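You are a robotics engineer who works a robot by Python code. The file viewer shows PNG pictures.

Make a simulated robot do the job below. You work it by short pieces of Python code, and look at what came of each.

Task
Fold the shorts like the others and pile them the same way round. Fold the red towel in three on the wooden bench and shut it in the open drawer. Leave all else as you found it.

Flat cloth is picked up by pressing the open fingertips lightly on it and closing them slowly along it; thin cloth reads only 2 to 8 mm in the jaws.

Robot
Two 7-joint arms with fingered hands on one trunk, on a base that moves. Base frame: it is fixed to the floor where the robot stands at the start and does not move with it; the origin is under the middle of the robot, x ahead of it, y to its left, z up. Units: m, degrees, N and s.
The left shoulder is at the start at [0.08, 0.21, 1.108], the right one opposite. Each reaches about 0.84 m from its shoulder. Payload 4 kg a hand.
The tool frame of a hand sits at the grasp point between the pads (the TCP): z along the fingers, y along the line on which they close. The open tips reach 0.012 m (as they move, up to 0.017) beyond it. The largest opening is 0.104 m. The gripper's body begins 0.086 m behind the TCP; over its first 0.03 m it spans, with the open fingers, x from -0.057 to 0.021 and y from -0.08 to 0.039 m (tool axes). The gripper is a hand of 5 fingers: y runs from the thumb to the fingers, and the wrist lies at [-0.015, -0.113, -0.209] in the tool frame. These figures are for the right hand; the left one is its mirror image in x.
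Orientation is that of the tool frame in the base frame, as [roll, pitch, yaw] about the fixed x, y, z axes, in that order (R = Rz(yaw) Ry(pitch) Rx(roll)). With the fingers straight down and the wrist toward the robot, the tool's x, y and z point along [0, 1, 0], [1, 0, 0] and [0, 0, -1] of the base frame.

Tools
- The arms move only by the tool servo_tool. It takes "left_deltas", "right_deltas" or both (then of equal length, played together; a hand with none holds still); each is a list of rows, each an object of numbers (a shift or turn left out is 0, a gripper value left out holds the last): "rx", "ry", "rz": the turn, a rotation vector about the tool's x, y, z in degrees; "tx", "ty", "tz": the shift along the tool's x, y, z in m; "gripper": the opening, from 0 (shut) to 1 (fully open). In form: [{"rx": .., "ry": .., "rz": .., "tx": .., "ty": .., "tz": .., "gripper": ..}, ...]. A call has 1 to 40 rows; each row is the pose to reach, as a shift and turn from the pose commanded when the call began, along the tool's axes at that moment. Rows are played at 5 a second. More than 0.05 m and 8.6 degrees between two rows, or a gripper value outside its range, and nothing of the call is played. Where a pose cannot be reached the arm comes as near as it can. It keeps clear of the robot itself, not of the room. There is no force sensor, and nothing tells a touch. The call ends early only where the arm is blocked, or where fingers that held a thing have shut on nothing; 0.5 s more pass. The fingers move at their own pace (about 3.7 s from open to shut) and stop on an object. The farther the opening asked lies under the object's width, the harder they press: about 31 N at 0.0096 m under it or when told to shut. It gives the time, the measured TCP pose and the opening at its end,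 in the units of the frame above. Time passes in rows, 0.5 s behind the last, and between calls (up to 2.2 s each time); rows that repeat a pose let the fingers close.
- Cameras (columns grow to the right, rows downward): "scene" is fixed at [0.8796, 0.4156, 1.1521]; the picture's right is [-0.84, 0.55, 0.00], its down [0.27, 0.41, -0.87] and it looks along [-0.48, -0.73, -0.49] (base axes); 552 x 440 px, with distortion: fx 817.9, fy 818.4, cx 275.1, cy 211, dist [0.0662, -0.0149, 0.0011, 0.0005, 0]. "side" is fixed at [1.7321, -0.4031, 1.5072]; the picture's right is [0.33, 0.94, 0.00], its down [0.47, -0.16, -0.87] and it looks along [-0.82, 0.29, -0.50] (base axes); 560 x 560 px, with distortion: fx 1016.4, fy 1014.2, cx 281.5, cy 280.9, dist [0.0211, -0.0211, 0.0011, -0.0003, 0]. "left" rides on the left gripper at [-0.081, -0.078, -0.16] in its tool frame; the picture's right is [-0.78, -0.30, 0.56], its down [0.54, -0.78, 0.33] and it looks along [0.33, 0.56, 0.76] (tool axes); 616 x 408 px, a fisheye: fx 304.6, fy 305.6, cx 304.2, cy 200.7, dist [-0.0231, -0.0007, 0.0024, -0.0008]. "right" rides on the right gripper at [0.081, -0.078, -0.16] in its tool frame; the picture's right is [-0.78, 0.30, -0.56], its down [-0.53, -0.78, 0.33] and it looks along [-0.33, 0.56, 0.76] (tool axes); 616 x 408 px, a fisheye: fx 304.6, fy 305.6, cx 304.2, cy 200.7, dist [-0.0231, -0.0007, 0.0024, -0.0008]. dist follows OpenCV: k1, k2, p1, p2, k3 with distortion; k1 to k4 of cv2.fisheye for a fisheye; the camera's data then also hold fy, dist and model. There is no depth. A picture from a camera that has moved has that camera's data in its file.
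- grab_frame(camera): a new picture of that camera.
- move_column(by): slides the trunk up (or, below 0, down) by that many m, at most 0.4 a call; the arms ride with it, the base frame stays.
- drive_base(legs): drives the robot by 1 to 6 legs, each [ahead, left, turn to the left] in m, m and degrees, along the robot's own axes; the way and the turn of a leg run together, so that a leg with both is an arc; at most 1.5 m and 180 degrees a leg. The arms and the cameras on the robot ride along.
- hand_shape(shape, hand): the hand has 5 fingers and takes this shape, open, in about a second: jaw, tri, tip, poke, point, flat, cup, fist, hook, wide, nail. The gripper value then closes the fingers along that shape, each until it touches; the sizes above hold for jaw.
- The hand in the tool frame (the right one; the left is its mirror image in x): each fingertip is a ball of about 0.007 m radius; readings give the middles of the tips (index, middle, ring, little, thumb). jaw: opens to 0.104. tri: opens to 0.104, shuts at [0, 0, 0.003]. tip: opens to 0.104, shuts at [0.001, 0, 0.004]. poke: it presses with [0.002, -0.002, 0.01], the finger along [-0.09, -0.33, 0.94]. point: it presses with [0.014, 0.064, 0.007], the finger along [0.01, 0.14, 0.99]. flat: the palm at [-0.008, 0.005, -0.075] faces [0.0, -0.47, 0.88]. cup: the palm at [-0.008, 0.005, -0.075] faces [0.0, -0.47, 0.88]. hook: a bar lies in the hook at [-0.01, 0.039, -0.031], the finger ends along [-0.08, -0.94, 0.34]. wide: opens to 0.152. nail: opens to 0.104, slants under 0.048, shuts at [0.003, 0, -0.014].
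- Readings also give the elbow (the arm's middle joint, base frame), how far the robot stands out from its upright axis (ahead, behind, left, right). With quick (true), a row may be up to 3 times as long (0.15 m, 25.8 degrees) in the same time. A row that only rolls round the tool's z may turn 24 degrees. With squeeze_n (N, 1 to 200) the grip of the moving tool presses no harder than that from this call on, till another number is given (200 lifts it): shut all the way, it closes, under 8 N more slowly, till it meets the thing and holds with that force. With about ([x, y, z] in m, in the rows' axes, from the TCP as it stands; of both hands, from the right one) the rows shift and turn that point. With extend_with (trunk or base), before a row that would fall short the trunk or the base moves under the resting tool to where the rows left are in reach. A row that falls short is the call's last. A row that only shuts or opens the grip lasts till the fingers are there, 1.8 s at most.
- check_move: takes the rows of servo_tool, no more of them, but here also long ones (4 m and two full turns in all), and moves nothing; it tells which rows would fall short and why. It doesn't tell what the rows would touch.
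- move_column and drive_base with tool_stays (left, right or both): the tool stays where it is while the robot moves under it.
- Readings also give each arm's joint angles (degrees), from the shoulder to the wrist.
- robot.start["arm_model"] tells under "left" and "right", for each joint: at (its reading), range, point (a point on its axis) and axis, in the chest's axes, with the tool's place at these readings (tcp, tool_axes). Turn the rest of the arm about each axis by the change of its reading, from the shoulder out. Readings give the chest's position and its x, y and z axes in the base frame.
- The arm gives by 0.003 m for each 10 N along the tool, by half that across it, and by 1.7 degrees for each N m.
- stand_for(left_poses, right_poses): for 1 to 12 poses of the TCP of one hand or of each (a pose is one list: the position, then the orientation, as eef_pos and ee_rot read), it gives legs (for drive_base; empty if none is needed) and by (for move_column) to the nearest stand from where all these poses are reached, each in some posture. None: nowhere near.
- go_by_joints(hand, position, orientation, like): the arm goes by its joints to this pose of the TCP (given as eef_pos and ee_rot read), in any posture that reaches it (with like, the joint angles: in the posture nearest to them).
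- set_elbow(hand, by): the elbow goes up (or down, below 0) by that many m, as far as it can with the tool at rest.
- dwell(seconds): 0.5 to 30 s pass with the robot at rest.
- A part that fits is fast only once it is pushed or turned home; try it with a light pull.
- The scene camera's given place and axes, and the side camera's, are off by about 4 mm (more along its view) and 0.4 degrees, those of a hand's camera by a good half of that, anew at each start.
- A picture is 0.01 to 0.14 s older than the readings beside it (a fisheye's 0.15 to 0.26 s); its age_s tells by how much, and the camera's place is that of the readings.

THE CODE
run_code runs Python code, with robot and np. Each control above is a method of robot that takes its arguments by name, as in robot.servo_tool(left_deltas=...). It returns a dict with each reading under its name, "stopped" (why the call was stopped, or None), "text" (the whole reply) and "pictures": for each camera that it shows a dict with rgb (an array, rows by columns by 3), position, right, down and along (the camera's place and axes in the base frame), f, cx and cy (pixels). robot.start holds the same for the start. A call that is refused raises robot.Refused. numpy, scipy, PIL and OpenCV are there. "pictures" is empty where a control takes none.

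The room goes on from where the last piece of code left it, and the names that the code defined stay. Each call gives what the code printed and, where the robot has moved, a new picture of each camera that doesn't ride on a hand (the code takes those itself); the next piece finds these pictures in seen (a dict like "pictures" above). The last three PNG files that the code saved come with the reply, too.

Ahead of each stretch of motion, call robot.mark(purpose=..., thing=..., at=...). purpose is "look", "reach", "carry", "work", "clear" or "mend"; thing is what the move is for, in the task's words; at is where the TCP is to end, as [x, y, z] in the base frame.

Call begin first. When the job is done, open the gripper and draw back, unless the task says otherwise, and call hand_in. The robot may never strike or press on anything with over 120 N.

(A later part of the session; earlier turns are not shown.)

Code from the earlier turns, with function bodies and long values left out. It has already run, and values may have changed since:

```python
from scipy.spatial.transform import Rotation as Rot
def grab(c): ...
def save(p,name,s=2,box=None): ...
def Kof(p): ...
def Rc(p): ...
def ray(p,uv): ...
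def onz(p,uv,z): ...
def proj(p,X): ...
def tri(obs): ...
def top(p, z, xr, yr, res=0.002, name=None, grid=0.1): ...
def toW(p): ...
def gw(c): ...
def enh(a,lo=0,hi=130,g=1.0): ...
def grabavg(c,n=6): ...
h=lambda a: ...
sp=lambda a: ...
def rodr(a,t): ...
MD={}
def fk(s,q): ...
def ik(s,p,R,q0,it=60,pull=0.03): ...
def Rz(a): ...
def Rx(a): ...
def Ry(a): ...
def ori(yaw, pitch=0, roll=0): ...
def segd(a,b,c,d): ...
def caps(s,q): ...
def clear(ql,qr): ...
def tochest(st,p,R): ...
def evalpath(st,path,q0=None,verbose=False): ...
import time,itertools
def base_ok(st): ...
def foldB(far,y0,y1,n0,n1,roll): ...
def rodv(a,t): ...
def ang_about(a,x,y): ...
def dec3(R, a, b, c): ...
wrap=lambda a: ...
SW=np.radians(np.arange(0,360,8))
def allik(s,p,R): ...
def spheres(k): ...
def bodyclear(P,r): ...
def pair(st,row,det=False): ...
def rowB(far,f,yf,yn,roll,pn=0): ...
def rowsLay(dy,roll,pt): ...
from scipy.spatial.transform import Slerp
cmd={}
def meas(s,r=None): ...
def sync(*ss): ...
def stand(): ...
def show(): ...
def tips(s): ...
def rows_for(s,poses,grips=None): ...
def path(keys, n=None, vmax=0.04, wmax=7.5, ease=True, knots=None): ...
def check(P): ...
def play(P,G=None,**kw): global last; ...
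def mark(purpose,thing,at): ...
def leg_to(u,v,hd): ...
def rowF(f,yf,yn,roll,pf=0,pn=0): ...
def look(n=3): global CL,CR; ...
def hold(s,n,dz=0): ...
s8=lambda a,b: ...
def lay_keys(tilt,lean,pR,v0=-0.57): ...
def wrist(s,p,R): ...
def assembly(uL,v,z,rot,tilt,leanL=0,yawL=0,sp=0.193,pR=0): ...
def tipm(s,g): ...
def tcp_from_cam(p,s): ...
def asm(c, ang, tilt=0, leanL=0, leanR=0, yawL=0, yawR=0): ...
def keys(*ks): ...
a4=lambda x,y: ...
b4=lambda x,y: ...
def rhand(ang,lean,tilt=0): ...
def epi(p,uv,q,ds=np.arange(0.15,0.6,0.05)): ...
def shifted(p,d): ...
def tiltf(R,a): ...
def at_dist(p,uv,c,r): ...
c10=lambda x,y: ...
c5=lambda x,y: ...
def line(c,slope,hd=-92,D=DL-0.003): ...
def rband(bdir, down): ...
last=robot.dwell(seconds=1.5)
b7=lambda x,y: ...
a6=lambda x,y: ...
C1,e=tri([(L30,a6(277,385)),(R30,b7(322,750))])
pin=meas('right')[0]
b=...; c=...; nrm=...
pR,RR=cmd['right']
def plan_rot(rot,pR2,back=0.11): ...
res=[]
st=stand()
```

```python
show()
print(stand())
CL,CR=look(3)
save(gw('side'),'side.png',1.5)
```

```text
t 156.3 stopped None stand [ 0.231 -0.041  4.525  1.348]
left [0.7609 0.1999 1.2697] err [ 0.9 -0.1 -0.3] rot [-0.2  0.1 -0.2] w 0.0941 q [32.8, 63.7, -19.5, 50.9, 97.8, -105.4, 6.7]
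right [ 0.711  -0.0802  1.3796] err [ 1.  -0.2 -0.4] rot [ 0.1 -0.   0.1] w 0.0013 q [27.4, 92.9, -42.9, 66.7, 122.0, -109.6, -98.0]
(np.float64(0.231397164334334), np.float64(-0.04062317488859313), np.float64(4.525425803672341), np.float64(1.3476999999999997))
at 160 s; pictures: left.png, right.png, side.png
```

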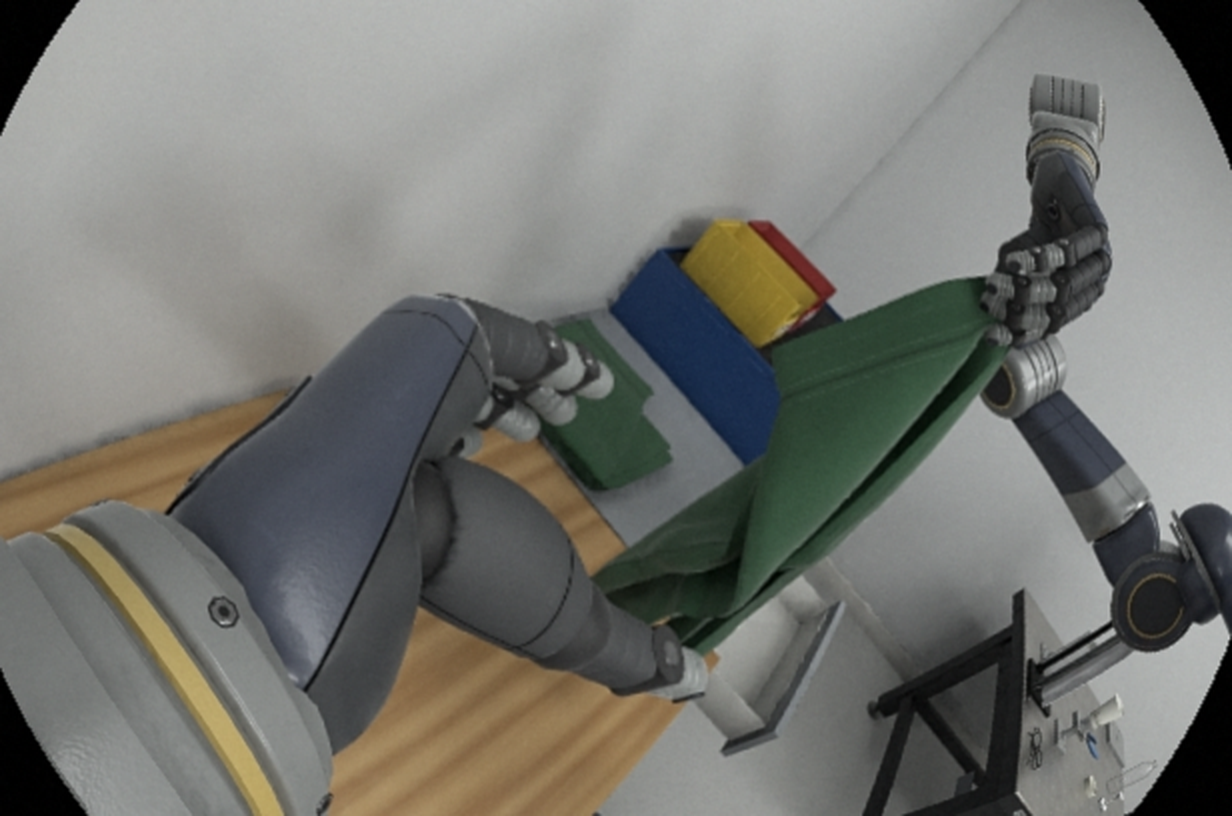

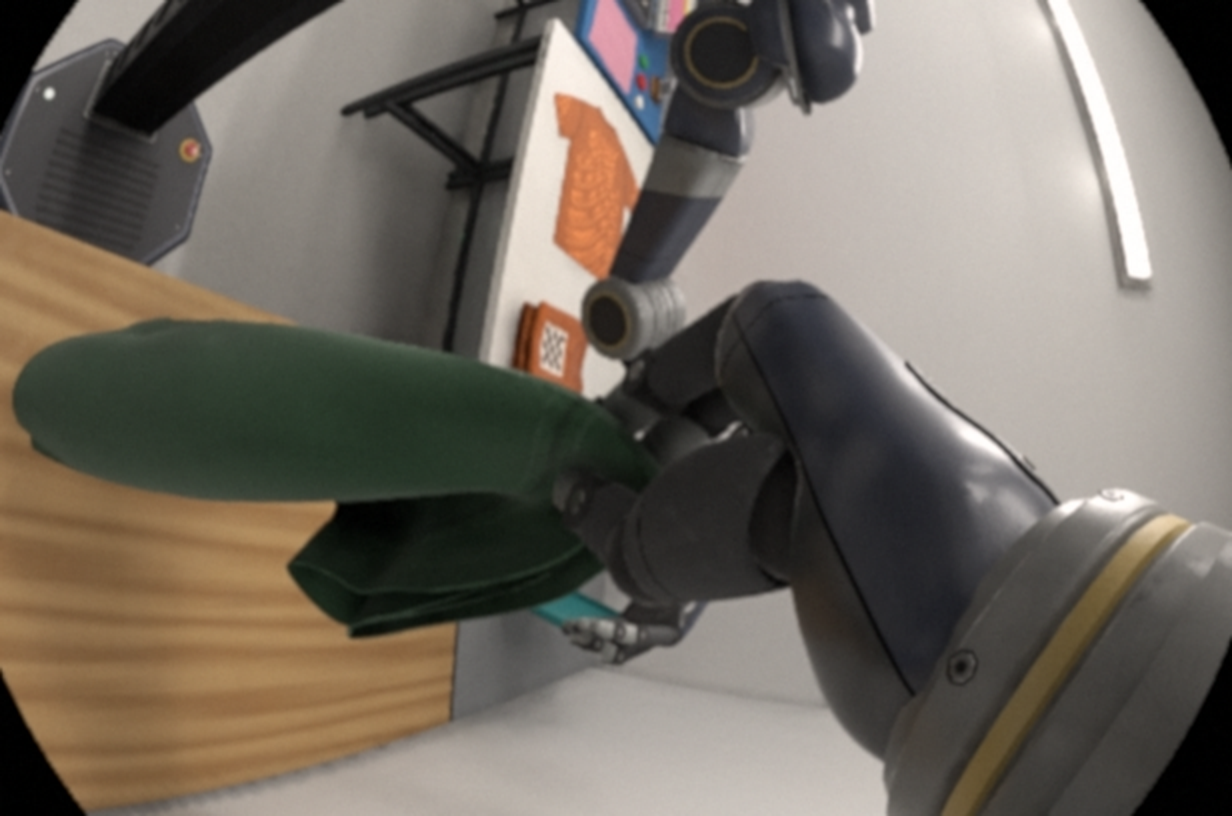

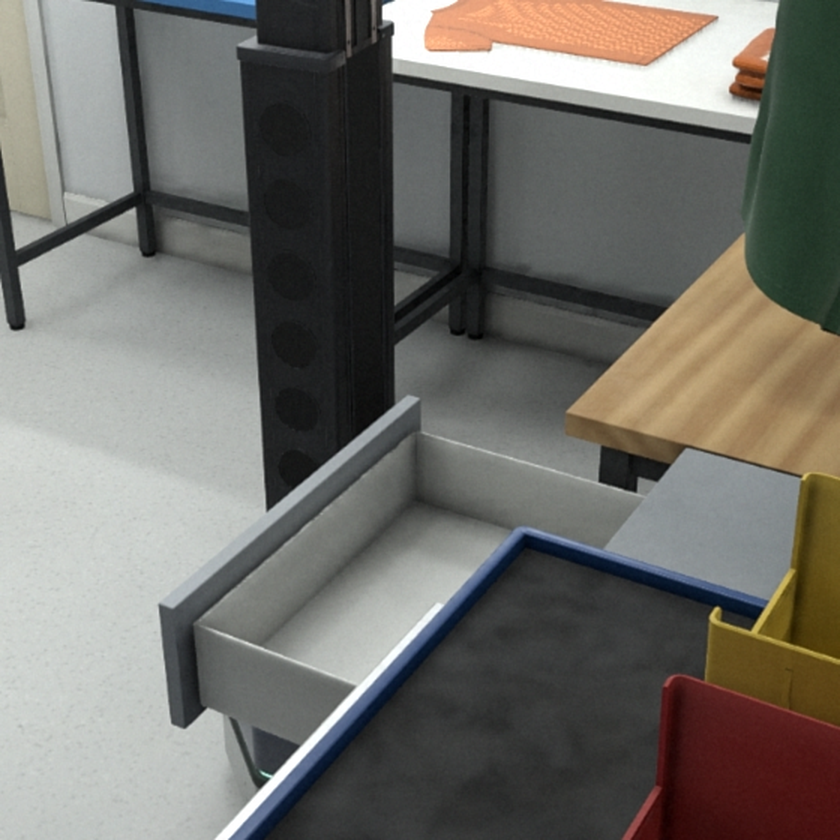

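```python
st=tuple(stand())
res=[]
for rot in (-150,-160,-170,-180):
  for lean in (-35,-20,0):
    for dz in (0,0.06):
      for pu in (0.78,0.83,0.88):
        for pv in (-0.2,-0.14,-0.08):
          pR2=np.array([pu,pv,1.38+dz]); R2=rhand(152+rot+90,lean)
          Rt=Rz(rot); G=pR2+Rt@(C1-pin-0.033*b+0.028*c); zL=Rt@(c*0.707-b*0.707); yL=Rt@nrm; RL=np.c_[np.cross(yL,zL),yL,zL]
          s2=(st[0],st[1],st[2],st[3]+dz)
          sc=min(pair(s2,{'right':(pR2,R2),'left':(G,RL)}),pair(s2,{'right':(pR2,R2),'left':(G-0.12*zL,RL)}))
          res.append((round(float(sc),3),rot,lean,dz,pu,pv))
res.sort(reverse=True)
for r in res[:25]: print(r)
print([r for r in res if r[2]==-35][:6]); print([r for r in res if r[2]==-20][:6])
print(rhand(152-170+90,-35).round(2), (Rz(-170)@cmd['right'][1]).round(2))
```

```text
(0.099, -150, -35, 0.06, 0.88, -0.14)
(0.099, -150, -35, 0, 0.88, -0.14)
(0.099, -160, -35, 0.06, 0.88, -0.2)
(0.099, -160, -35, 0.06, 0.83, -0.2)
(0.099, -160, -35, 0, 0.88, -0.2)
(0.099, -160, -35, 0, 0.83, -0.2)
(0.098, -150, -35, 0.06, 0.83, -0.2)
(0.098, -150, -35, 0, 0.83, -0.2)
(0.096, -150, -20, 0.06, 0.83, -0.2)
(0.096, -150, -20, 0, 0.83, -0.2)
(0.096, -170, -35, 0.06, 0.83, -0.2)
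(0.096, -170, -35, 0, 0.83, -0.2)
(0.095, -150, -20, 0.06, 0.88, -0.14)
(0.095, -150, -20, 0, 0.88, -0.14)
(0.094, -160, -20, 0.06, 0.88, -0.2)
(0.094, -160, -20, 0.06, 0.83, -0.2)
(0.094, -160, -20, 0, 0.88, -0.2)
(0.094, -160, -20, 0, 0.83, -0.2)
(0.092, -160, -20, 0.06, 0.88, -0.14)
(0.092, -160, -20, 0, 0.88, -0.14)
(0.09, -150, -20, 0.06, 0.83, -0.14)
(0.09, -150, -20, 0, 0.83, -0.14)
(0.09, -170, -20, 0.06, 0.83, -0.2)
(0.09, -170, -20, 0, 0.83, -0.2)
(0.089, -150, 0, 0.06, 0.88, -0.08)
[(0.099, -150, -35, 0.06, 0.88, -0.14), (0.099, -150, -35, 0, 0.88, -0.14), (0.099, -160, -35, 0.06, 0.88, -0.2), (0.099, -160, -35, 0.06, 0.83, -0.2), (0.099, -160, -35, 0, 0.88, -0.2), (0.099, -160, -35, 0, 0.83, -0.2)]
[(0.096, -150, -20, 0.06, 0.83, -0.2), (0.096, -150, -20, 0, 0.83, -0.2), (0.095, -150, -20, 0.06, 0.88, -0.14), (0.095, -150, -20, 0, 0.88, -0.14), (0.094, -160, -20, 0.06, 0.88, -0.2), (0.094, -160, -20, 0.06, 0.83, -0.2)]
[[ 0.25  0.95 -0.18]
 [ 0.78 -0.31 -0.55]
 [-0.57 -0.   -0.82]] [[ 0.25  0.95 -0.18]
 [ 0.78 -0.31 -0.55]
 [-0.57 -0.   -0.82]]
at 160 s; pictures: none, as the robot has not moved
```

```python
def boxd(P,lo,hi): return np.linalg.norm(np.maximum(np.maximum(np.array(lo)-P,P-np.array(hi)),0),axis=-1)
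def pair2(st,row,det=False):
    ks={}
    for s in row:
        k=allik(s,*tochest(st,*row[s]))
        if k is None: return (-1,s) if det else -1
        P,r=spheres(k); k['P']=P
        Pw=P@Rz(st[2]).T+[st[0],st[1],st[3]]
        ob=np.minimum.reduce([boxd(Pw,(0.70,-1.3,0),(1.2,-0.713,0.972))-r,boxd(Pw,(0.85,-1.3,0),(1.2,-0.72,1.11))-r,1.155-Pw[...,0]-r+0.03]).min(1)
        k['sc']=np.minimum.reduce([bodyclear(P,r),k['E'][:,2]+st[3]-0.81-0.055,k['mg']*0.004,np.full(len(P),(0.6-k['d'])*1.5),ob])
        ks[s]=k
    if len(ks)==1:
        k=list(ks.values())[0]; i=k['sc'].argmax()
        return (round(k['sc'][i],3),k['q'][i].round()) if det else k['sc'][i]
    a,b=ks['left'],ks['right']
    D=(np.linalg.norm(a['P'][:,None,:,None]-b['P'][None,:,None,:],axis=-1)-r[:,None]-r[None]).min((2,3))
    Sc=np.minimum(D,np.minimum(a['sc'][:,None],b['sc'][None])); i,j=np.unravel_index(Sc.argmax(),Sc.shape)
    if det: return round(Sc[i,j],3),round(D[i,j],3),round(a['d'],3),round(b['d'],3),a['q'][i].round(),b['q'][j].round()
    return Sc[i,j]
def Ldr(roll,lean=45):
    a=np.radians(lean); z=np.array([np.sin(a),0,-np.cos(a)]); y=np.array([0,-1.,0]); return Rx(roll)@np.c_[np.cross(y,z),y,z]
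def Rdr(hd,tilt,pitch): return Rx(-tilt)@ori(hd,pitch)
KD=[(-0.51,1.29,0,35),(-0.31,1.08,0,35),(-0.47,1.0,20,20),(-0.55,0.87,35,5)]
res=[]
for su,sv,hd in [(u_,v_,h_) for u_ in (0.3,0.36,0.42) for v_ in (-0.66,-0.58,-0.5,0.0,0.06) for h_ in ((0,15,30) if v_<-0.3 else (-30,-45,-60))]:
  for cz in (1.15,1.25,1.35):
    for Rh in (-20,0,25):
      for pit in (0,20):
        s2=(su,sv,hd,cz); sc=1
        for v_,z_,ro,ti in KD:
            sc=min(sc,pair2(s2,{'right':((1.10,v_,z_),Rdr(Rh,ti,pit)),'left':((0.955,v_,z_),Ldr(ro,55))}))
            if sc<0: break
        res.append((round(float(sc),3),s2,Rh,pit))
res.sort(key=lambda x:-x[0])
for r in res[:25]: print(r)
```

```text
(0.032, (0.42, -0.5, 30, 1.35), 25, 0)
(0.023, (0.42, -0.5, 30, 1.25), 25, 0)
(0.02, (0.42, -0.58, 30, 1.25), 25, 20)
(0.02, (0.42, -0.58, 30, 1.35), 25, 20)
(0.02, (0.42, -0.5, 15, 1.35), 25, 20)
(0.02, (0.42, -0.5, 30, 1.25), 25, 20)
(0.02, (0.42, -0.5, 30, 1.35), 25, 20)
(0.019, (0.42, -0.5, 15, 1.25), 25, 20)
(0.018, (0.36, -0.5, 30, 1.25), 25, 20)
(0.004, (0.42, -0.58, 30, 1.15), 25, 20)
(0.001, (0.42, -0.5, 30, 1.15), 25, 20)
(-0.0, (0.42, -0.58, 30, 1.25), 0, 0)
(-0.0, (0.42, -0.5, 30, 1.25), -20, 0)
(-0.002, (0.36, -0.5, 30, 1.15), -20, 20)
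(-0.003, (0.42, -0.5, 15, 1.15), 25, 20)
(-0.003, (0.42, -0.5, 30, 1.15), -20, 0)
(-0.003, (0.42, -0.5, 30, 1.25), 0, 0)
(-0.004, (0.42, -0.66, 30, 1.35), 0, 20)
(-0.005, (0.42, -0.58, 15, 1.15), 25, 20)
(-0.005, (0.42, -0.58, 30, 1.15), -20, 20)
(-0.005, (0.42, -0.58, 30, 1.35), 0, 20)
(-0.005, (0.42, -0.5, 0, 1.35), 0, 20)
(-0.005, (0.42, -0.5, 15, 1.15), -20, 20)
(-0.006, (0.36, -0.58, 30, 1.35), -20, 0)
(-0.006, (0.36, -0.5, 15, 1.35), 0, 20)
at 160 s; pictures: none, as the robot has not moved
```

```python
import itertools,time
def Ldr(roll,lean=45,yaw=0):
    a=np.radians(lean); z=np.array([np.sin(a),0,-np.cos(a)]); y=np.array([0,-1.,0]); return Rz(yaw)@Rx(roll)@np.c_[np.cross(y,z),y,z]
def prep(st,s,p,R):
    k=allik(s,*tochest(st,p,R))
    if k is None: return None
    P,r=spheres(k); Pw=P@Rz(st[2]).T+[st[0],st[1],st[3]]
    ob=np.minimum.reduce([boxd(Pw,(0.70,-1.3,0),(1.2,-0.713,0.972))-r,boxd(Pw,(0.85,-1.3,0),(1.2,-0.72,1.11))-r,1.155-Pw[...,0]-r+0.04]).min(1)
    sc=np.minimum.reduce([bodyclear(P,r),k['E'][:,2]+st[3]-0.81-0.055,k['mg']*0.004,np.full(len(P),(0.6-k['d'])*1.5),ob])
    o=np.argsort(-sc); o=o[sc[o]>0][:12]
    if not len(o): return None
    return P[o],r,sc[o],k['q'][o]
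def comb(a,b):
    D=(np.linalg.norm(a[0][:,None,:,None]-b[0][None,:,None,:],axis=-1)-a[1][:,None]-b[1][None]).min((2,3))
    return np.minimum(D,np.minimum(a[2][:,None],b[2][None])).max()
t0=time.time()
for s2 in [(0.34,-0.55,30,1.25),(0.34,-0.48,30,1.25),(0.35,-0.52,15,1.25),(0.36,-0.52,0,1.25),(0.32,-0.55,45,1.25)]:
    print(s2,round(base_ok(s2),3))
    for v_,z_,ro,ti in KD:
        Rs={(h_,t_,p_):prep(s2,'right',(1.10,v_,z_),Rdr(h_,t_,p_)) for h_ in (-20,0,20,40,60) for t_ in (0,20,40) for p_ in (0,15,30)}
        Ls={(r_,l_,y_):prep(s2,'left',(0.955,v_,z_),Ldr(r_,l_,y_)) for r_ in (0,20,40) for l_ in (35,55,75) for y_ in (-30,-15,0)}
        out=sorted([(round(float(comb(a,b_)),3),ka,kb) for ka,a in Rs.items() if a is not None for kb,b_ in Ls.items() if b_ is not None],reverse=True)
        print('  ',v_,z_,out[:3])
print(time.time()-t0)
```

```text
(0.34, -0.55, 30, 1.25) 0.0
   -0.51 1.29 [(0.052, (40, 0, 15), (40, 75, 0)), (0.052, (40, 0, 15), (40, 75, -15)), (0.052, (40, 0, 15), (40, 75, -30))]
   -0.31 1.08 [(0.059, (20, 0, 15), (40, 75, -15)), (0.057, (20, 0, 15), (0, 75, 0)), (0.056, (20, 0, 15), (40, 75, -30))]
   -0.47 1.0 [(0.061, (-20, 0, 0), (0, 75, 0)), (0.061, (-20, 0, 0), (0, 75, -15)), (0.059, (20, 20, 15), (40, 75, -15))]
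   -0.55 0.87 [(0.061, (-20, 0, 0), (40, 75, 0)), (0.061, (-20, 0, 0), (40, 75, -15)), (0.061, (-20, 0, 0), (20, 75, 0))]
(0.34, -0.48, 30, 1.25) 0.0
   -0.51 1.29 [(0.052, (40, 0, 15), (40, 75, -15)), (0.052, (40, 0, 15), (40, 75, -30)), (0.052, (40, 0, 15), (20, 75, 0))]
   -0.31 1.08 [(0.059, (20, 0, 15), (40, 75, -15)), (0.057, (20, 0, 15), (0, 75, 0)), (0.056, (20, 0, 15), (40, 75, -30))]
   -0.47 1.0 [(0.059, (20, 20, 15), (40, 75, 0)), (0.059, (20, 20, 15), (40, 75, -15)), (0.059, (20, 0, 15), (40, 75, -15))]
   -0.55 0.87 [(0.042, (60, 40, 30), (20, 75, 0)), (0.042, (60, 40, 15), (20, 75, 0)), (0.042, (40, 40, 15), (20, 75, 0))]
(0.35, -0.52, 15, 1.25) 0.002
   -0.51 1.29 [(0.052, (40, 0, 15), (40, 75, 0)), (0.052, (40, 0, 15), (40, 75, -15)), (0.052, (40, 0, 15), (40, 75, -30))]
   -0.31 1.08 [(0.043, (20, 0, 15), (40, 75, 0)), (0.043, (20, 0, 15), (40, 75, -15)), (0.043, (20, 0, 15), (40, 75, -30))]
   -0.47 1.0 [(0.059, (20, 20, 15), (40, 75, -15)), (0.059, (20, 0, 15), (40, 75, -15)), (0.058, (20, 20, 15), (20, 75, 0))]
   -0.55 0.87 [(0.059, (20, 20, 15), (40, 75, 0)), (0.059, (20, 20, 15), (40, 75, -15)), (0.058, (20, 40, 15), (0, 75, 0))]
(0.36, -0.52, 0, 1.25) 0.018
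   -0.51 1.29 [(0.037, (20, 0, 15), (40, 75, -15)), (0.037, (20, 0, 15), (40, 75, -30)), (0.037, (20, 0, 15), (20, 75, -15))]
   -0.31 1.08 [(0.018, (40, 0, 30), (40, 75, 0)), (0.018, (40, 0, 30), (40, 75, -15)), (0.018, (40, 0, 30), (40, 75, -30))]
   -0.47 1.0 [(0.059, (20, 0, 15), (40, 75, -15)), (0.058, (20, 0, 15), (40, 75, 0)), (0.057, (20, 0, 15), (0, 75, 0))]
   -0.55 0.87 [(0.052, (20, 0, 15), (40, 75, 0)), (0.052, (20, 0, 15), (40, 75, -15)), (0.052, (20, 0, 15), (40, 75, -30))]
(0.32, -0.55, 45, 1.25) 0.0
   -0.51 1.29 [(0.055, (0, 0, 0), (0, 75, 0)), (0.052, (40, 0, 15), (20, 75, 0)), (0.052, (40, 0, 15), (0, 75, 0))]
   -0.31 1.08 [(0.057, (20, 0, 15), (0, 75, 0)), (0.056, (20, 0, 15), (20, 75, 0)), (0.054, (0, 0, 0), (20, 75, 0))]
   -0.47 1.0 [(0.059, (20, 20, 15), (40, 75, 0)), (0.058, (20, 20, 15), (20, 75, 0)), (0.058, (20, 0, 15), (40, 75, 0))]
   -0.55 0.87 []
8.206551790237427
at 160 s; pictures: none, as the robot has not moved
```

```python
res=[]
for ln in (55,65,75):
 for rot in (-150,-165,-180):
  for lean in (-35,-20):
    for dz in (-0.05,0,0.06):
     for pz in (1.38,1.44):
      for pu in (0.80,0.88):
        for pv in (-0.2,-0.12):
          pR2=np.array([pu,pv,pz]); R2=rhand(152+rot+90,lean); a_=np.radians(ln)
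          Rt=Rz(rot); G=pR2+Rt@(C1-pin-0.033*b+0.028*c); zL=Rt@(c*np.cos(a_)-b*np.sin(a_)); yL=Rt@nrm; RL=np.c_[np.cross(yL,zL),yL,zL]
          s2=(st[0],st[1],st[2],st[3]+dz)
          sc=pair2(s2,{'right':(pR2,R2),'left':(G,RL)})
          if sc>0: sc=min(sc,pair2(s2,{'right':(pR2,R2),'left':(G-0.1*zL,RL)}))
          res.append((round(float(sc),3),ln,rot,lean,dz,pz,pu,pv))
res.sort(reverse=True)
for ln in (55,65,75):
    for r in [r for r in res if r[1]==ln][:8]: print(r)
    print([r for r in res if r[1]==ln and r[4]==0][:4])
```

```text
(0.103, 55, -165, -20, 0.06, 1.38, 0.88, -0.12)
(0.097, 55, -150, -20, 0.06, 1.44, 0.88, -0.12)
(0.097, 55, -150, -20, 0, 1.38, 0.88, -0.12)
(0.095, 55, -150, -35, 0.06, 1.44, 0.88, -0.12)
(0.095, 55, -150, -35, 0, 1.38, 0.88, -0.12)
(0.091, 55, -165, -20, 0.06, 1.44, 0.88, -0.2)
(0.091, 55, -165, -20, 0, 1.38, 0.88, -0.2)
(0.09, 55, -150, -35, 0.06, 1.44, 0.8, -0.2)
[(0.097, 55, -150, -20, 0, 1.38, 0.88, -0.12), (0.095, 55, -150, -35, 0, 1.38, 0.88, -0.12), (0.091, 55, -165, -20, 0, 1.38, 0.88, -0.2), (0.09, 55, -150, -35, 0, 1.38, 0.8, -0.2)]
(0.087, 65, -165, -35, 0.06, 1.44, 0.8, -0.2)
(0.087, 65, -165, -35, 0, 1.38, 0.8, -0.2)
(0.087, 65, -165, -35, -0.05, 1.38, 0.8, -0.2)
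(0.087, 65, -180, -20, 0.06, 1.44, 0.8, -0.2)
(0.087, 65, -180, -20, 0.06, 1.38, 0.8, -0.2)
(0.087, 65, -180, -20, 0, 1.38, 0.8, -0.2)
(0.085, 65, -150, -35, 0, 1.44, 0.8, -0.2)
(0.085, 65, -180, -35, 0.06, 1.38, 0.8, -0.2)
[(0.087, 65, -165, -35, 0, 1.38, 0.8, -0.2), (0.087, 65, -180, -20, 0, 1.38, 0.8, -0.2), (0.085, 65, -150, -35, 0, 1.44, 0.8, -0.2), (0.084, 65, -165, -20, 0, 1.38, 0.8, -0.2)]
(0.087, 75, -165, -35, -0.05, 1.38, 0.8, -0.2)
(0.087, 75, -180, -20, 0.06, 1.44, 0.8, -0.2)
(0.087, 75, -180, -20, 0, 1.38, 0.8, -0.2)
(0.084, 75, -165, -35, 0, 1.44, 0.8, -0.2)
(0.084, 75, -180, -35, 0.06, 1.44, 0.8, -0.2)
(0.084, 75, -180, -35, 0, 1.38, 0.8, -0.2)
(0.077, 75, -150, -35, -0.05, 1.38, 0.8, -0.12)
(0.074, 75, -150, -35, 0, 1.44, 0.8, -0.12)
[(0.087, 75, -180, -20, 0, 1.38, 0.8, -0.2), (0.084, 75, -165, -35, 0, 1.44, 0.8, -0.2), (0.084, 75, -180, -35, 0, 1.38, 0.8, -0.2), (0.074, 75, -150, -35, 0, 1.44, 0.8, -0.12)]
at 160 s; pictures: none, as the robot has not moved
```

```python
rot=-168; pR2=np.array([0.81,-0.19,1.39]); a_=np.radians(65)
Rt=Rz(rot); G=pR2+Rt@(C1-pin-0.033*b+0.028*c); zL=Rt@(c*np.cos(a_)-b*np.sin(a_)); yL=Rt@nrm; RL=np.c_[np.cross(yL,zL),yL,zL]
print(G,zL,yL)
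pL0,RL0=cmd['left']; pR0=cmd['right'][0]
sl=Slerp([0,1],Rot.from_matrix([RL0,RL])); print(np.degrees(Rot.from_matrix(RL@RL0.T).magnitude()))
pre=G-0.14*zL
Lk=[(np.array([0.72,0.17,1.255]),sl(0.2).as_matrix()),(np.array([0.65,0.06,1.23]),sl(0.5).as_matrix()),(np.array([0.62,-0.10,1.2]),sl(0.8).as_matrix()),(pre,RL)]
Rk=[(pR0+(pR2-pR0)*f,rhand(152+rot*g+90,-35+3*g)) for f,g in ((0.3,0.27),(0.6,0.55),(0.85,0.82),(1,1))]
P=path({'left':Lk,'right':Rk},wmax=6.5)
print(len(P['left']))
for i in range(0,len(P['left']),4): print(i,pair2(st,{s:P[s][i] for s in P},True))
r=check(P)
```

```text
[ 0.77816181 -0.22740978  1.27405802] [0.79033512 0.12901974 0.59893598] [-0.09639203 -0.93921631  0.32951677]
174.76171490873523
31
0 (np.float64(0.072), np.float64(0.29), np.float64(0.531), np.float64(0.48), array([ 41.,  69., -43.,  48., 118., -97.,   4.]), array([  37.,  106.,  -67.,   66.,  144.,  -97., -108.]))
4 (np.float64(0.073), np.float64(0.295), np.float64(0.538), np.float64(0.44), array([ 44.,  71., -64.,  45., 141., -97.,   9.]), array([ 44., 102., -58.,  78., 129., -85., -85.]))
8 (np.float64(0.063), np.float64(0.29), np.float64(0.528), np.float64(0.402), array([ 43.,  62., -61.,  50., 143., -99.,  25.]), array([ 51., 106., -60.,  89., 119., -72., -61.]))
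12 (np.float64(0.072), np.float64(0.274), np.float64(0.493), np.float64(0.379), array([ 46.,  46., -62.,  62., 146., -95.,  44.]), array([ 47., 103., -54.,  94.,  94., -78., -32.]))
16 (np.float64(0.088), np.float64(0.262), np.float64(0.459), np.float64(0.376), array([ 35.,  21., -44.,  73., 135., -92.,  66.]), array([ 38., 100., -50.,  95.,  71., -93.,  -9.]))
20 (np.float64(0.068), np.float64(0.137), np.float64(0.44), np.float64(0.394), array([-80.,  15.,  82.,  78., 117., -94.,  84.]), array([-51.,  95.,  45.,  90., -70., -93., -73.]))
24 (np.float64(0.078), np.float64(0.112), np.float64(0.444), np.float64(0.431), array([  23.,   37., -111.,   77., -137.,  -71.,   30.]), array([-45.,  90.,  36.,  81., -76., -95., -48.]))
28 (np.float64(0.084), np.float64(0.165), np.float64(0.487), np.float64(0.481), array([ -23.,   24.,  -57.,   64., -139.,  -61.,   44.]), array([-46.,  96.,  46.,  66., -99., -90., -23.]))
left hand would fall short: row 26 (row 26: joint 5 at its end (1 is at the shoulder); short by 0.017 m and 4.0 degrees; another posture of the arm reaches the last pose; with extend_with the robot looks for a place from which the rows are in reach)
right hand would fall short: row 28, 29, 30, 31 (row 28: the arm would meet the robot's body; short by 0.002 m and 3.0 degrees; another posture of the arm reaches the last pose; with extend_with the robot looks for a place from which the rows are in reach)
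left fingertips at the last pose, as now bent (base frame): [[0.701, 0.214, 1.206], [0.69, 0.211, 1.218], [0.678, 0.207, 1.228], [0.657, 0.197, 1.227], [0.638, 0.297, 1.174]]
right fingertips at the last pose, as now bent (base frame): [[0.753, 0.397, 1.381], [0.746, 0.38, 1.393], [0.75, 0.367, 1.404], [0.755, 0.362, 1.422], [0.738, 0.394, 1.387]]
at 160 s; pictures: scene, side
```

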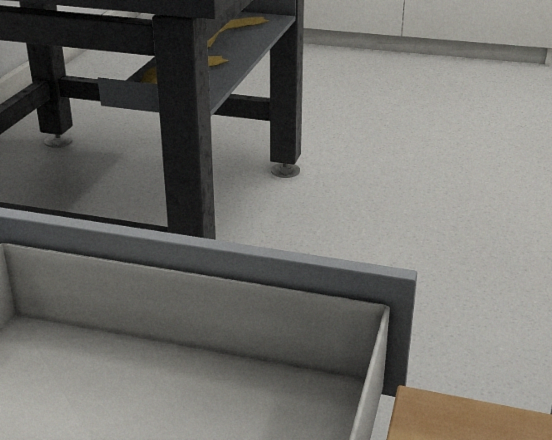

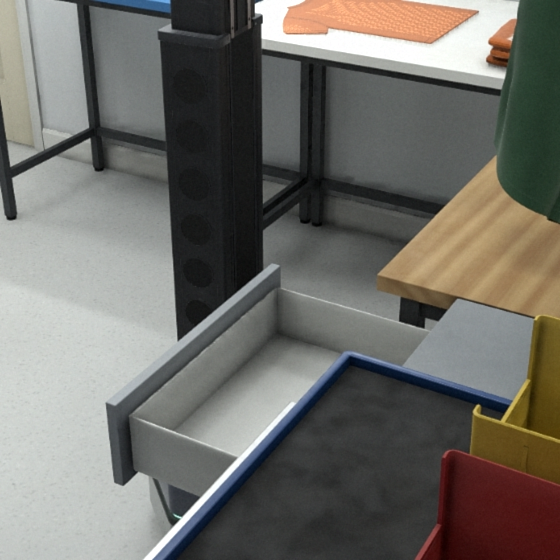

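```python
print(MD['left']['rng'].T, MD['right']['rng'].T, len(SW))
np.set_printoptions(linewidth=200,suppress=True)
def fam(st,s,p,R,step=2):
    k=allik(s,*tochest(st,p,R))
    if k is None: print('none'); return
    P_,r_=spheres(k); bc=bodyclear(P_,r_)
    for i in range(0,len(bc),step): print(k['q'][i].round(), 'E',(k['E'][i]@Rz(st[2]).T+[st[0],st[1],st[3]]).round(2), round(bc[i],3))
print('L pre'); fam(st,'left',pre,RL)
print('L G'); fam(st,'left',G,RL)
print('R end'); fam(st,'right',*Rk[-1])
s2=(0.33,-0.55,30,1.25)
print('drape R1'); fam(s2,'right',(1.1,-0.51,1.29),Rdr(20,0,15))
print('drape R4'); fam(s2,'right',(1.1,-0.55,0.87),Rdr(20,0,15))
print('drape L1'); fam(s2,'left',(0.955,-0.51,1.29),Ldr(0,72))
print('drape L4'); fam(s2,'left',(0.955,-0.55,0.87),Ldr(35,72))
```

```text
[[-107.  -66. -147.    2. -164. -115. -172.]
 [ 107.  124.  147.  147.  164.  115.  172.]] [[-107.  -66. -147.    2. -164. -115. -172.]
 [ 107.  124.  147.  147.  164.  115.  172.]] 45
L pre
[-101.   44.   88.   58.  125.  -64.   91.] E [ 0.25 -0.03  1.13] 0.028
[-99.  36.  73.  58. 142. -58.  85.] E [0.26 0.   1.1 ] 0.041
[-92.  30.  53.  58. 160. -54.  77.] E [0.28 0.04 1.08] 0.065
[ -50.   24.  -20.   58. -151.  -56.   54.] E [0.37 0.11 1.07] 0.144
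[ -35.   28.  -47.   58. -133.  -61.   46.] E [0.41 0.12 1.08] 0.146
[ -27.   35.  -68.   58. -117.  -67.   41.] E [0.45 0.13 1.1 ] 0.146
[ -24.   42.  -84.   58. -102.  -75.   39.] E [0.49 0.13 1.12] 0.145
[-25.  50. -98.  58. -88. -82.  38.] E [0.52 0.11 1.16] 0.143
[ -27.   58. -111.   58.  -74.  -90.   39.] E [0.54 0.09 1.19] 0.139
[ -31.   64. -123.   58.  -60.  -97.   42.] E [0.55 0.07 1.23] 0.132
[ -36.   71. -135.   58.  -45. -103.   47.] E [0.54 0.04 1.26] 0.121
[-84.  74. 144.  58.  60. -97.  93.] E [ 0.34 -0.11  1.28] -0.023
[-90.  69. 132.  58.  74. -90.  96.] E [ 0.3  -0.11  1.25] -0.001
[-95.  63. 120.  58.  88. -82.  97.] E [ 0.27 -0.1   1.22] 0.024
[-98.  56. 108.  58. 102. -74.  96.] E [ 0.26 -0.07  1.18] 0.03
[-100.   48.   95.   58.  117.  -67.   93.] E [ 0.25 -0.05  1.15] 0.026
L G
[-80.  50.  71.  58. 117. -53. 104.] E [ 0.33 -0.05  1.15] 0.077
[-75.  43.  54.  58. 135. -47.  98.] E [ 0.34 -0.01  1.12] 0.099
[-66.  38.  33.  58. 156. -42.  89.] E [0.36 0.02 1.1 ] 0.116
[ -35.   37.  -28.   58. -148.  -43.   61.] E [0.44 0.1  1.1 ] 0.14
[ -25.   42.  -49.   58. -129.  -49.   53.] E [0.48 0.12 1.12] 0.144
[ -19.   48.  -67.   58. -112.  -55.   48.] E [0.51 0.14 1.14] 0.148
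[-17.  56. -83.  58. -96. -63.  46.] E [0.54 0.14 1.18] 0.149
[-17.  63. -97.  58. -82. -70.  46.] E [0.56 0.14 1.22] 0.15
[ -19.   71. -110.   58.  -69.  -78.   48.] E [0.57 0.12 1.26] 0.149
[ -23.   78. -123.   58.  -55.  -85.   52.] E [0.58 0.1  1.29] 0.146
[ -28.   83. -137.   58.  -42.  -90.   57.] E [0.57 0.07 1.33] 0.14
[-70.  85. 140.  58.  46. -88.  99.] E [ 0.41 -0.1   1.34] 0.005
[-75.  79. 126.  58.  60. -82. 103.] E [ 0.38 -0.11  1.3 ] -0.016
[-79.  72. 113.  58.  74. -75. 106.] E [ 0.35 -0.11  1.26] -0.007
[-81.  65. 100.  58.  87. -68. 108.] E [ 0.34 -0.09  1.22] 0.021
[-82.  57.  86.  58. 102. -60. 107.] E [ 0.33 -0.07  1.18] 0.05
R end
[ -27.   87.   13.   61.  -68. -112.  -15.] E [ 0.58 -0.08  1.32] 0.134
[ -35.   90.   27.   61.  -83. -104.  -17.] E [ 0.55 -0.05  1.33] 0.117
[-41.  95.  41.  61. -97. -96. -17.] E [ 0.52 -0.02  1.36] 0.098
[ -47.  101.   54.   61. -110.  -88.  -15.] E [ 0.5  -0.    1.39] 0.079
[ -51.  108.   67.   61. -124.  -80.  -11.] E [0.47 0.01 1.43] 0.06
[ -54.  116.   79.   61. -139.  -74.   -6.] E [ 0.45 -0.    1.47] 0.044
drape R1
[ 26.  88. -20.  56.  25. -88.   7.] E [ 0.8  -0.68  1.22] 0.196
[ 19.  86.  -6.  56.  11. -91.  -1.] E [ 0.79 -0.64  1.21] 0.187
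[ 12.  87.   9.  56.  -4. -91.  -8.] E [ 0.78 -0.59  1.21] 0.179
[  4.  89.  23.  56. -18. -90. -15.] E [ 0.77 -0.56  1.23] 0.171
[ -2.  92.  37.  56. -32. -86. -22.] E [ 0.75 -0.52  1.25] 0.164
[ -8.  98.  51.  56. -45. -82. -28.] E [ 0.73 -0.5   1.28] 0.157
[-12. 104.  64.  56. -58. -76. -33.] E [ 0.71 -0.48  1.32] 0.148
[-14. 111.  77.  56. -71. -69. -36.] E [ 0.69 -0.48  1.36] 0.136
[-15. 119.  91.  56. -85. -62. -38.] E [ 0.67 -0.49  1.4 ] 0.122
[ 47. 114. -82.  56.  85. -62.  26.] E [ 0.76 -0.79  1.37] 0.198
[ 45. 106. -68.  56.  71. -69.  24.] E [ 0.78 -0.78  1.33] 0.206
[ 41. 100. -55.  56.  58. -76.  21.] E [ 0.79 -0.77  1.29] 0.209
[ 36.  94. -42.  56.  45. -82.  16.] E [ 0.8  -0.74  1.26] 0.206
[ 30.  90. -28.  56.  32. -86.  10.] E [ 0.8  -0.7   1.23] 0.2
drape R4
[  45.   84. -131.   60. -156.   16.  -83.] E [ 0.79 -0.79  1.23] 0.213
[  50.   77. -118.   60. -148.   20. -106.] E [ 0.77 -0.81  1.19] 0.214
[  53.   70. -105.   60. -146.   24. -124.] E [ 0.76 -0.82  1.15] 0.213
[ 31.  37. -19.  60.  17. -43.  -7.] E [ 0.67 -0.7   1.  ] 0.177
[ 18.  36.   5.  60.  11. -45. -18.] E [ 0.66 -0.66  1.  ] 0.168
[  5.  38.  29.  60.   5. -46. -29.] E [ 0.65 -0.61  1.  ] 0.159
[ -4.  43.  50.  60.  -1. -46. -40.] E [ 0.66 -0.57  1.02] 0.152
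[-10.  50.  68.  60.  -8. -46. -51.] E [ 0.66 -0.53  1.05] 0.147
[-12.  58.  84.  60. -14. -44. -62.] E [ 0.68 -0.51  1.09] 0.145
[-12.  66.  97.  60. -19. -42. -73.] E [ 0.69 -0.49  1.13] 0.147
[-10.  73. 111.  60. -24. -39. -85.] E [ 0.71 -0.49  1.17] 0.151
[ -6.  80. 124.  60. -29. -35. -97.] E [ 0.73 -0.5   1.21] 0.157
[  -1.   86.  137.   60.  -32.  -31. -109.] E [ 0.75 -0.53  1.25] 0.165
[  42.   87. -138.   60.   17.  -15.  111.] E [ 0.79 -0.77  1.25] 0.211
[  48.   81. -125.   60.   29.  -18.   84.] E [ 0.78 -0.8   1.21] 0.214
[  51.   74. -112.   60.   34.  -22.   64.] E [ 0.76 -0.82  1.17] 0.214
[ 54.  66. -98.  60.  34. -26.  48.] E [ 0.75 -0.82  1.13] 0.211
[ 54.  58. -85.  60.  33. -31.  35.] E [ 0.73 -0.81  1.09] 0.206
[ 52.  50. -69.  60.  29. -35.  22.] E [ 0.71 -0.79  1.05] 0.199
[ 46.  44. -52.  60.  25. -39.  10.] E [ 0.69 -0.76  1.02] 0.191
drape L1
[ -5. 105. -88.  64. -82.  23. 106.] E [ 0.55 -0.19  1.33] 0.16
[  -6.  114. -102.   64.  -60.   15.   97.] E [ 0.53 -0.2   1.37] 0.148
[ -61.   82.   46.   64.    0.  -73. -127.] E [ 0.54 -0.49  1.19] 0.035
[ -55.   77.   31.   64.   11.  -72. -118.] E [ 0.55 -0.46  1.16] 0.063
[ -47.   73.   16.   64.   22.  -70. -109.] E [ 0.56 -0.41  1.15] 0.09
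[ -38.   72.   -0.   64.   33.  -66. -101.] E [ 0.57 -0.37  1.14] 0.113
[-29.  73. -17.  64.  43. -61. -94.] E [ 0.57 -0.32  1.15] 0.131
[-21.  77. -32.  64.  53. -55. -87.] E [ 0.58 -0.27  1.17] 0.145
[-15.  82. -47.  64.  63. -47. -81.] E [ 0.57 -0.24  1.2 ] 0.154
[-10.  89. -61.  64.  73. -40. -77.] E [ 0.57 -0.21  1.24] 0.162
[ -7.  97. -75.  64.  84. -31. -74.] E [ 0.56 -0.19  1.28] 0.165
[ -5. 105. -88.  64.  98. -23. -74.] E [ 0.55 -0.19  1.33] 0.16
[  -6.  114. -102.   64.  120.  -15.  -83.] E [ 0.53 -0.2   1.37] 0.148
[ -69.  117.  108.   64.  -48.  -58. -163.] E [ 0.48 -0.51  1.39] -0.008
[ -71.  109.   94.   64.  -37.  -64. -156.] E [ 0.49 -0.53  1.35] -0.01
[ -71.  101.   80.   64.  -27.  -68. -148.] E [ 0.5  -0.54  1.3 ] -0.005
[ -68.   92.   67.   64.  -16.  -71. -140.] E [ 0.52 -0.53  1.26] 0.006
[ -64.   85.   53.   64.   -5.  -73. -131.] E [ 0.53 -0.51  1.21] 0.023
drape L4
[ -35.   51.  -49.   35. -160.   21.   89.] E [ 0.52 -0.33  1.05] 0.132
[ -32.   55.  -67.   35. -157.   20.  101.] E [ 0.53 -0.32  1.07] 0.135
[ -31.   60.  -83.   35. -155.   18.  115.] E [ 0.55 -0.31  1.1 ] 0.135
[ -31.   64.  -98.   35. -154.   15.  131.] E [ 0.56 -0.31  1.12] 0.134
[ -32.   69. -113.   35. -156.   13.  148.] E [ 0.58 -0.32  1.15] 0.131
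[-63.  76. 139.  35. 154.  17. -44.] E [ 0.53 -0.5   1.19] 0.03
[-67.  73. 125.  35. 156.  19. -30.] E [ 0.51 -0.51  1.17] 0.021
[-69.  68. 110.  35. 159.  21. -17.] E [ 0.5  -0.52  1.15] 0.024
[ -67.   52.   56.   35.   -5.  -25. -155.] E [ 0.47 -0.48  1.06] 0.08
[ -62.   49.   38.   35.   -0.  -25. -144.] E [ 0.47 -0.45  1.04] 0.096
[ -57.   46.   18.   35.    5.  -25. -133.] E [ 0.47 -0.43  1.03] 0.108
[ -50.   46.   -1.   35.    9.  -25. -121.] E [ 0.48 -0.4   1.03] 0.118
[ -43.   47.  -21.   35.   14.  -24. -110.] E [ 0.49 -0.37  1.03] 0.126
[-38.  49. -40.  35.  18. -22. -98.] E [ 0.51 -0.34  1.04] 0.131
[-34.  53. -58.  35.  22. -21. -85.] E [ 0.52 -0.33  1.06] 0.134
[-31.  57. -75.  35.  25. -19. -72.] E [ 0.54 -0.31  1.08] 0.135
[-30.  62. -90.  35.  26. -17. -57.] E [ 0.56 -0.31  1.11] 0.135
[ -31.   67. -105.   35.   25.  -14.  -41.] E [ 0.57 -0.32  1.14] 0.133
[ -33.   71. -120.   35.   22.  -12.  -22.] E [ 0.58 -0.33  1.16] 0.129
[ -36.   75. -134.   35.   15.  -11.    1.] E [ 0.58 -0.35  1.19] 0.121
[-63.  76. 139.  35. -26. -17. 136.] E [ 0.53 -0.5   1.19] 0.03
[-67.  73. 125.  35. -24. -19. 150.] E [ 0.51 -0.51  1.17] 0.021
[-69.  68. 110.  35. -21. -21. 163.] E [ 0.5  -0.52  1.15] 0.024
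at 160 s; pictures: none, as the robot has not moved
```

```python
def fkw(st,s,q):
    p,R,_,_=fk(s,q); Rb=Rz(st[2]); return Rb@p+[st[0],st[1],st[3]],Rb@R
def bestq(st,s,p,R,like):
    k=allik(s,*tochest(st,p,R)); i=np.abs(k['q']-like).sum(1).argmin(); return k['q'][i]
def mk(rot,lean,pR2,ln=65,back=0.14):
    a_=np.radians(ln); Rt=Rz(rot); G=pR2+Rt@(C1-pin-0.033*b+0.028*c); zL=Rt@(c*np.cos(a_)-b*np.sin(a_)); yL=Rt@nrm; RL=np.c_[np.cross(yL,zL),yL,zL]
    pre=G-back*zL
    q0=np.array(last['left_joint angles']); q1=bestq(st,'left',pre,RL,np.array([-27,35,-68,58,-117,-67,41]))
    fs=np.linspace(0,1,9)[1:]; Lk=[fkw(st,'left',q0+(q1-q0)*f) for f in fs]
    Lk=[(p+(pre-Lk[-1][0])*f,R) for (p,R),f in zip(Lk,fs)]; Lk[-1]=(pre,RL)
    Rk=[(pR0+(pR2-pR0)*f,rhand(152+rot*f+90,-35+(35+lean)*f)) for f in fs]
    return Lk,Rk,G,RL
Lk,Rk,G,RL=mk(-160,-25,np.array([0.81,-0.19,1.39]))
for p,R in Lk: print(p.round(3),R[:,2].round(2),R[:,1].round(2))
P=path({'left':Lk,'right':Rk},wmax=7)
print(len(P['left']),[round(float(pair2(st,{s:P[s][i] for s in P})),3) for i in range(0,len(P['left']),3)])
r=check(P)
```

```text
[0.783 0.15  1.146] [-0.5  -0.66 -0.56] [ 0.86 -0.35 -0.37]
[0.788 0.137 1.041] [-0.55 -0.35 -0.76] [ 0.83 -0.11 -0.55]
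[0.796 0.149 0.981] [-0.5   0.07 -0.86] [ 0.86  0.1  -0.49]
[0.821 0.154 0.975] [-0.3   0.51 -0.81] [ 0.95  0.16 -0.26]
[0.852 0.117 1.017] [ 0.04  0.82 -0.58] [ 1.   -0.01  0.05]
[0.86  0.021 1.085] [ 0.44  0.87 -0.21] [ 0.88 -0.37  0.31]
[ 0.808 -0.12   1.152] [0.73 0.65 0.22] [ 0.54 -0.74  0.41]
[ 0.677 -0.265  1.19 ] [0.76 0.24 0.6 ] [ 0.04 -0.94  0.33]
37 [0.072, 0.088, 0.105, 0.105, 0.104, 0.1, 0.096, 0.077, 0.072, 0.075, 0.08, 0.089, 0.089]
every row is in reach
left fingertips at the last pose, as now bent (base frame): [[0.726, 0.211, 1.206], [0.715, 0.206, 1.218], [0.704, 0.2, 1.228], [0.684, 0.188, 1.227], [0.651, 0.284, 1.174]]
right fingertips at the last pose, as now bent (base frame): [[0.751, 0.4, 1.381], [0.747, 0.381, 1.392], [0.754, 0.368, 1.401], [0.76, 0.362, 1.418], [0.737, 0.394, 1.388]]
at 160 s; pictures: scene, side
```

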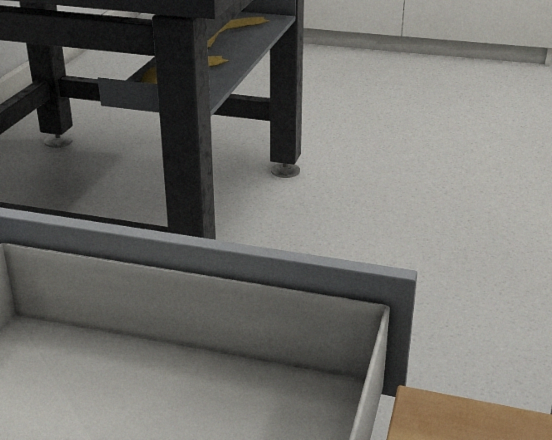

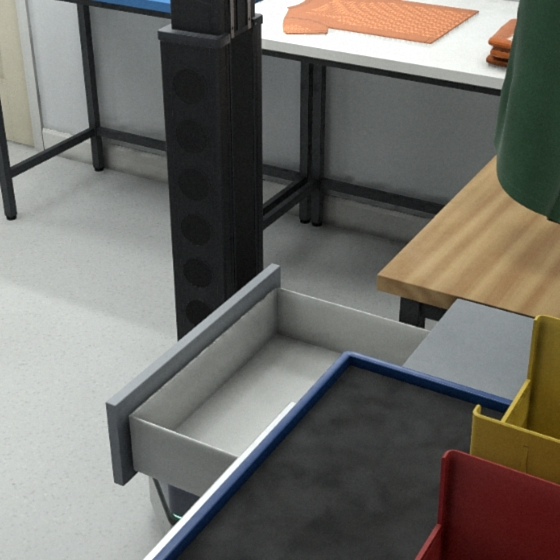

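```python
pos=[(0.745,0.17,1.18),(0.715,0.16,1.10),(0.68,0.145,1.055),(0.655,0.115,1.04),(0.64,0.05,1.06),(0.63,-0.05,1.10),(0.635,-0.16,1.15),Lk[-1][0]]
Lk2=[(np.array(p),k[1]) for p,k in zip(pos,Lk)]
P=path({'left':Lk2,'right':Rk},wmax=7.5)
print(len(P['left']),[round(float(pair2(st,{s:P[s][i] for s in P})),3) for i in range(0,len(P['left']),3)])
r=check(P)
if 'every row' in r['text']:
    mark('reach','shorts (outer waist corners)',G)
    play(P,{'left':0.85}); robot.dwell(seconds=1.5); show(); look(3)
```

```text
35 [0.072, 0.088, 0.105, 0.104, 0.103, 0.098, 0.085, 0.073, 0.073, 0.075, 0.086, 0.089]
left hand would fall short: row 25, 26, 27, 28, 29, 30, 31, 32, 33 (row 25: joint 3, 6 at its end (1 is at the shoulder); short by 0.013 m and 4.0 degrees; another posture of the arm reaches the last pose; with extend_with the robot looks for a place from which the rows are in reach)
left fingertips at the last pose, as now bent (base frame): [[0.726, 0.211, 1.206], [0.715, 0.206, 1.218], [0.704, 0.2, 1.228], [0.684, 0.188, 1.227], [0.651, 0.284, 1.174]]
right fingertips at the last pose, as now bent (base frame): [[0.751, 0.4, 1.381], [0.747, 0.381, 1.392], [0.754, 0.368, 1.401], [0.76, 0.362, 1.418], [0.737, 0.394, 1.388]]
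at 160 s; pictures: scene, side
```

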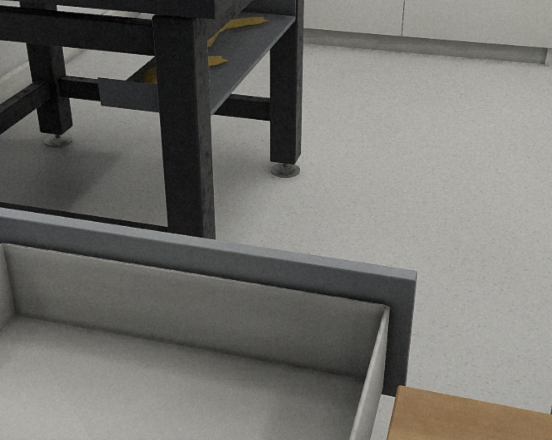

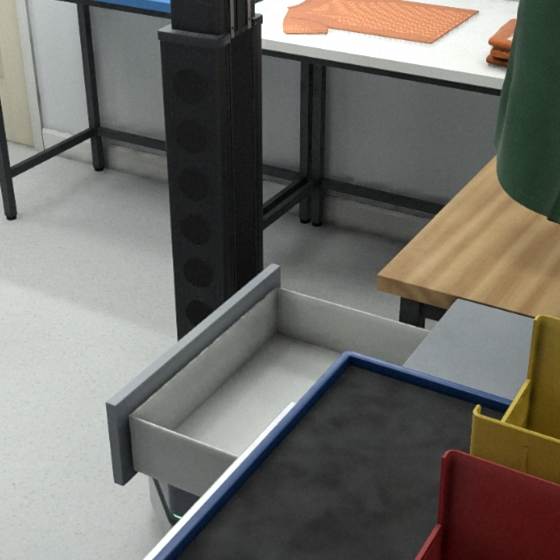

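```python
q0=np.array(last['left_joint angles']); pre=Lk[-1][0]; q1=bestq(st,'left',pre,RL,np.array([-27,35,-68,58,-117,-67,41])); print(q1.round())
fs=np.linspace(0,1,9)[1:]
def dcloth(P):
    out=[]
    for (p,R),(pr,_) in zip(P['left'],P['right']):
        pts=[p+R@np.array(x) for x in ([0,0.06,0],[0,-0.06,0],[0.05,0.06,-0.02],[-0.08,-0.08,-0.16],[0,-0.115,-0.21])]
        out.append(min(np.hypot(*(x-pr)[:2]) for x in pts))
    return np.array(out)
best=None
for d6 in (0,25,45):
  for d4 in (15,30):
    for d1 in (0,15):
        dq=np.array([d1,-10,0,d4,0,d6,0])
        L_=[fkw(st,'left',q0+(q1-q0)*f+dq*np.sin(np.pi*f)) for f in fs]; L_=[(p+(pre-L_[-1][0])*f,R) for (p,R),f in zip(L_,fs)]; L_[-1]=(pre,RL)
        P=path({'left':L_,'right':Rk},wmax=7.5)
        r=robot.check_move(**{s+'_deltas':rows_for(s,P[s][:40]) for s in P})
        print(d6,d4,d1,len(P['left']),'every row' in r['text'],dcloth(P)[::4].round(2),round(min(p[2] for p,_ in P['left']),2))
```

```text
[ -41.   39.  -58.   47. -113.  -73.   36.]
0 15 0 34 True [0.27 0.23 0.2  0.12 0.09 0.1  0.11 0.02 0.13] 0.96
0 15 15 35 True [0.27 0.28 0.29 0.24 0.19 0.14 0.11 0.03 0.11] 0.96
0 30 0 31 True [0.26 0.21 0.16 0.09 0.09 0.12 0.01 0.11] 1.03
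0 30 15 33 True [0.27 0.27 0.26 0.2  0.15 0.11 0.11 0.04 0.14] 1.03
25 15 0 32 True [0.27 0.24 0.19 0.1  0.07 0.1  0.04 0.08] 0.98
25 15 15 33 True [0.27 0.29 0.29 0.22 0.16 0.11 0.1  0.06 0.14] 0.98
25 30 0 30 True [0.27 0.23 0.16 0.08 0.09 0.07 0.05 0.13] 1.08
25 30 15 31 True [0.27 0.28 0.26 0.19 0.12 0.09 0.01 0.1 ] 1.08
45 15 0 31 True [0.27 0.24 0.2  0.1  0.06 0.1  0.05 0.1 ] 1.02
45 15 15 33 True [0.28 0.29 0.31 0.24 0.15 0.1  0.09 0.06 0.14] 1.02
45 30 0 29 True [0.27 0.23 0.16 0.07 0.08 0.04 0.06 0.14] 1.13
45 30 15 31 True [0.27 0.28 0.28 0.2  0.12 0.09 0.02 0.1 ] 1.13
at 160 s; pictures: scene, side
```

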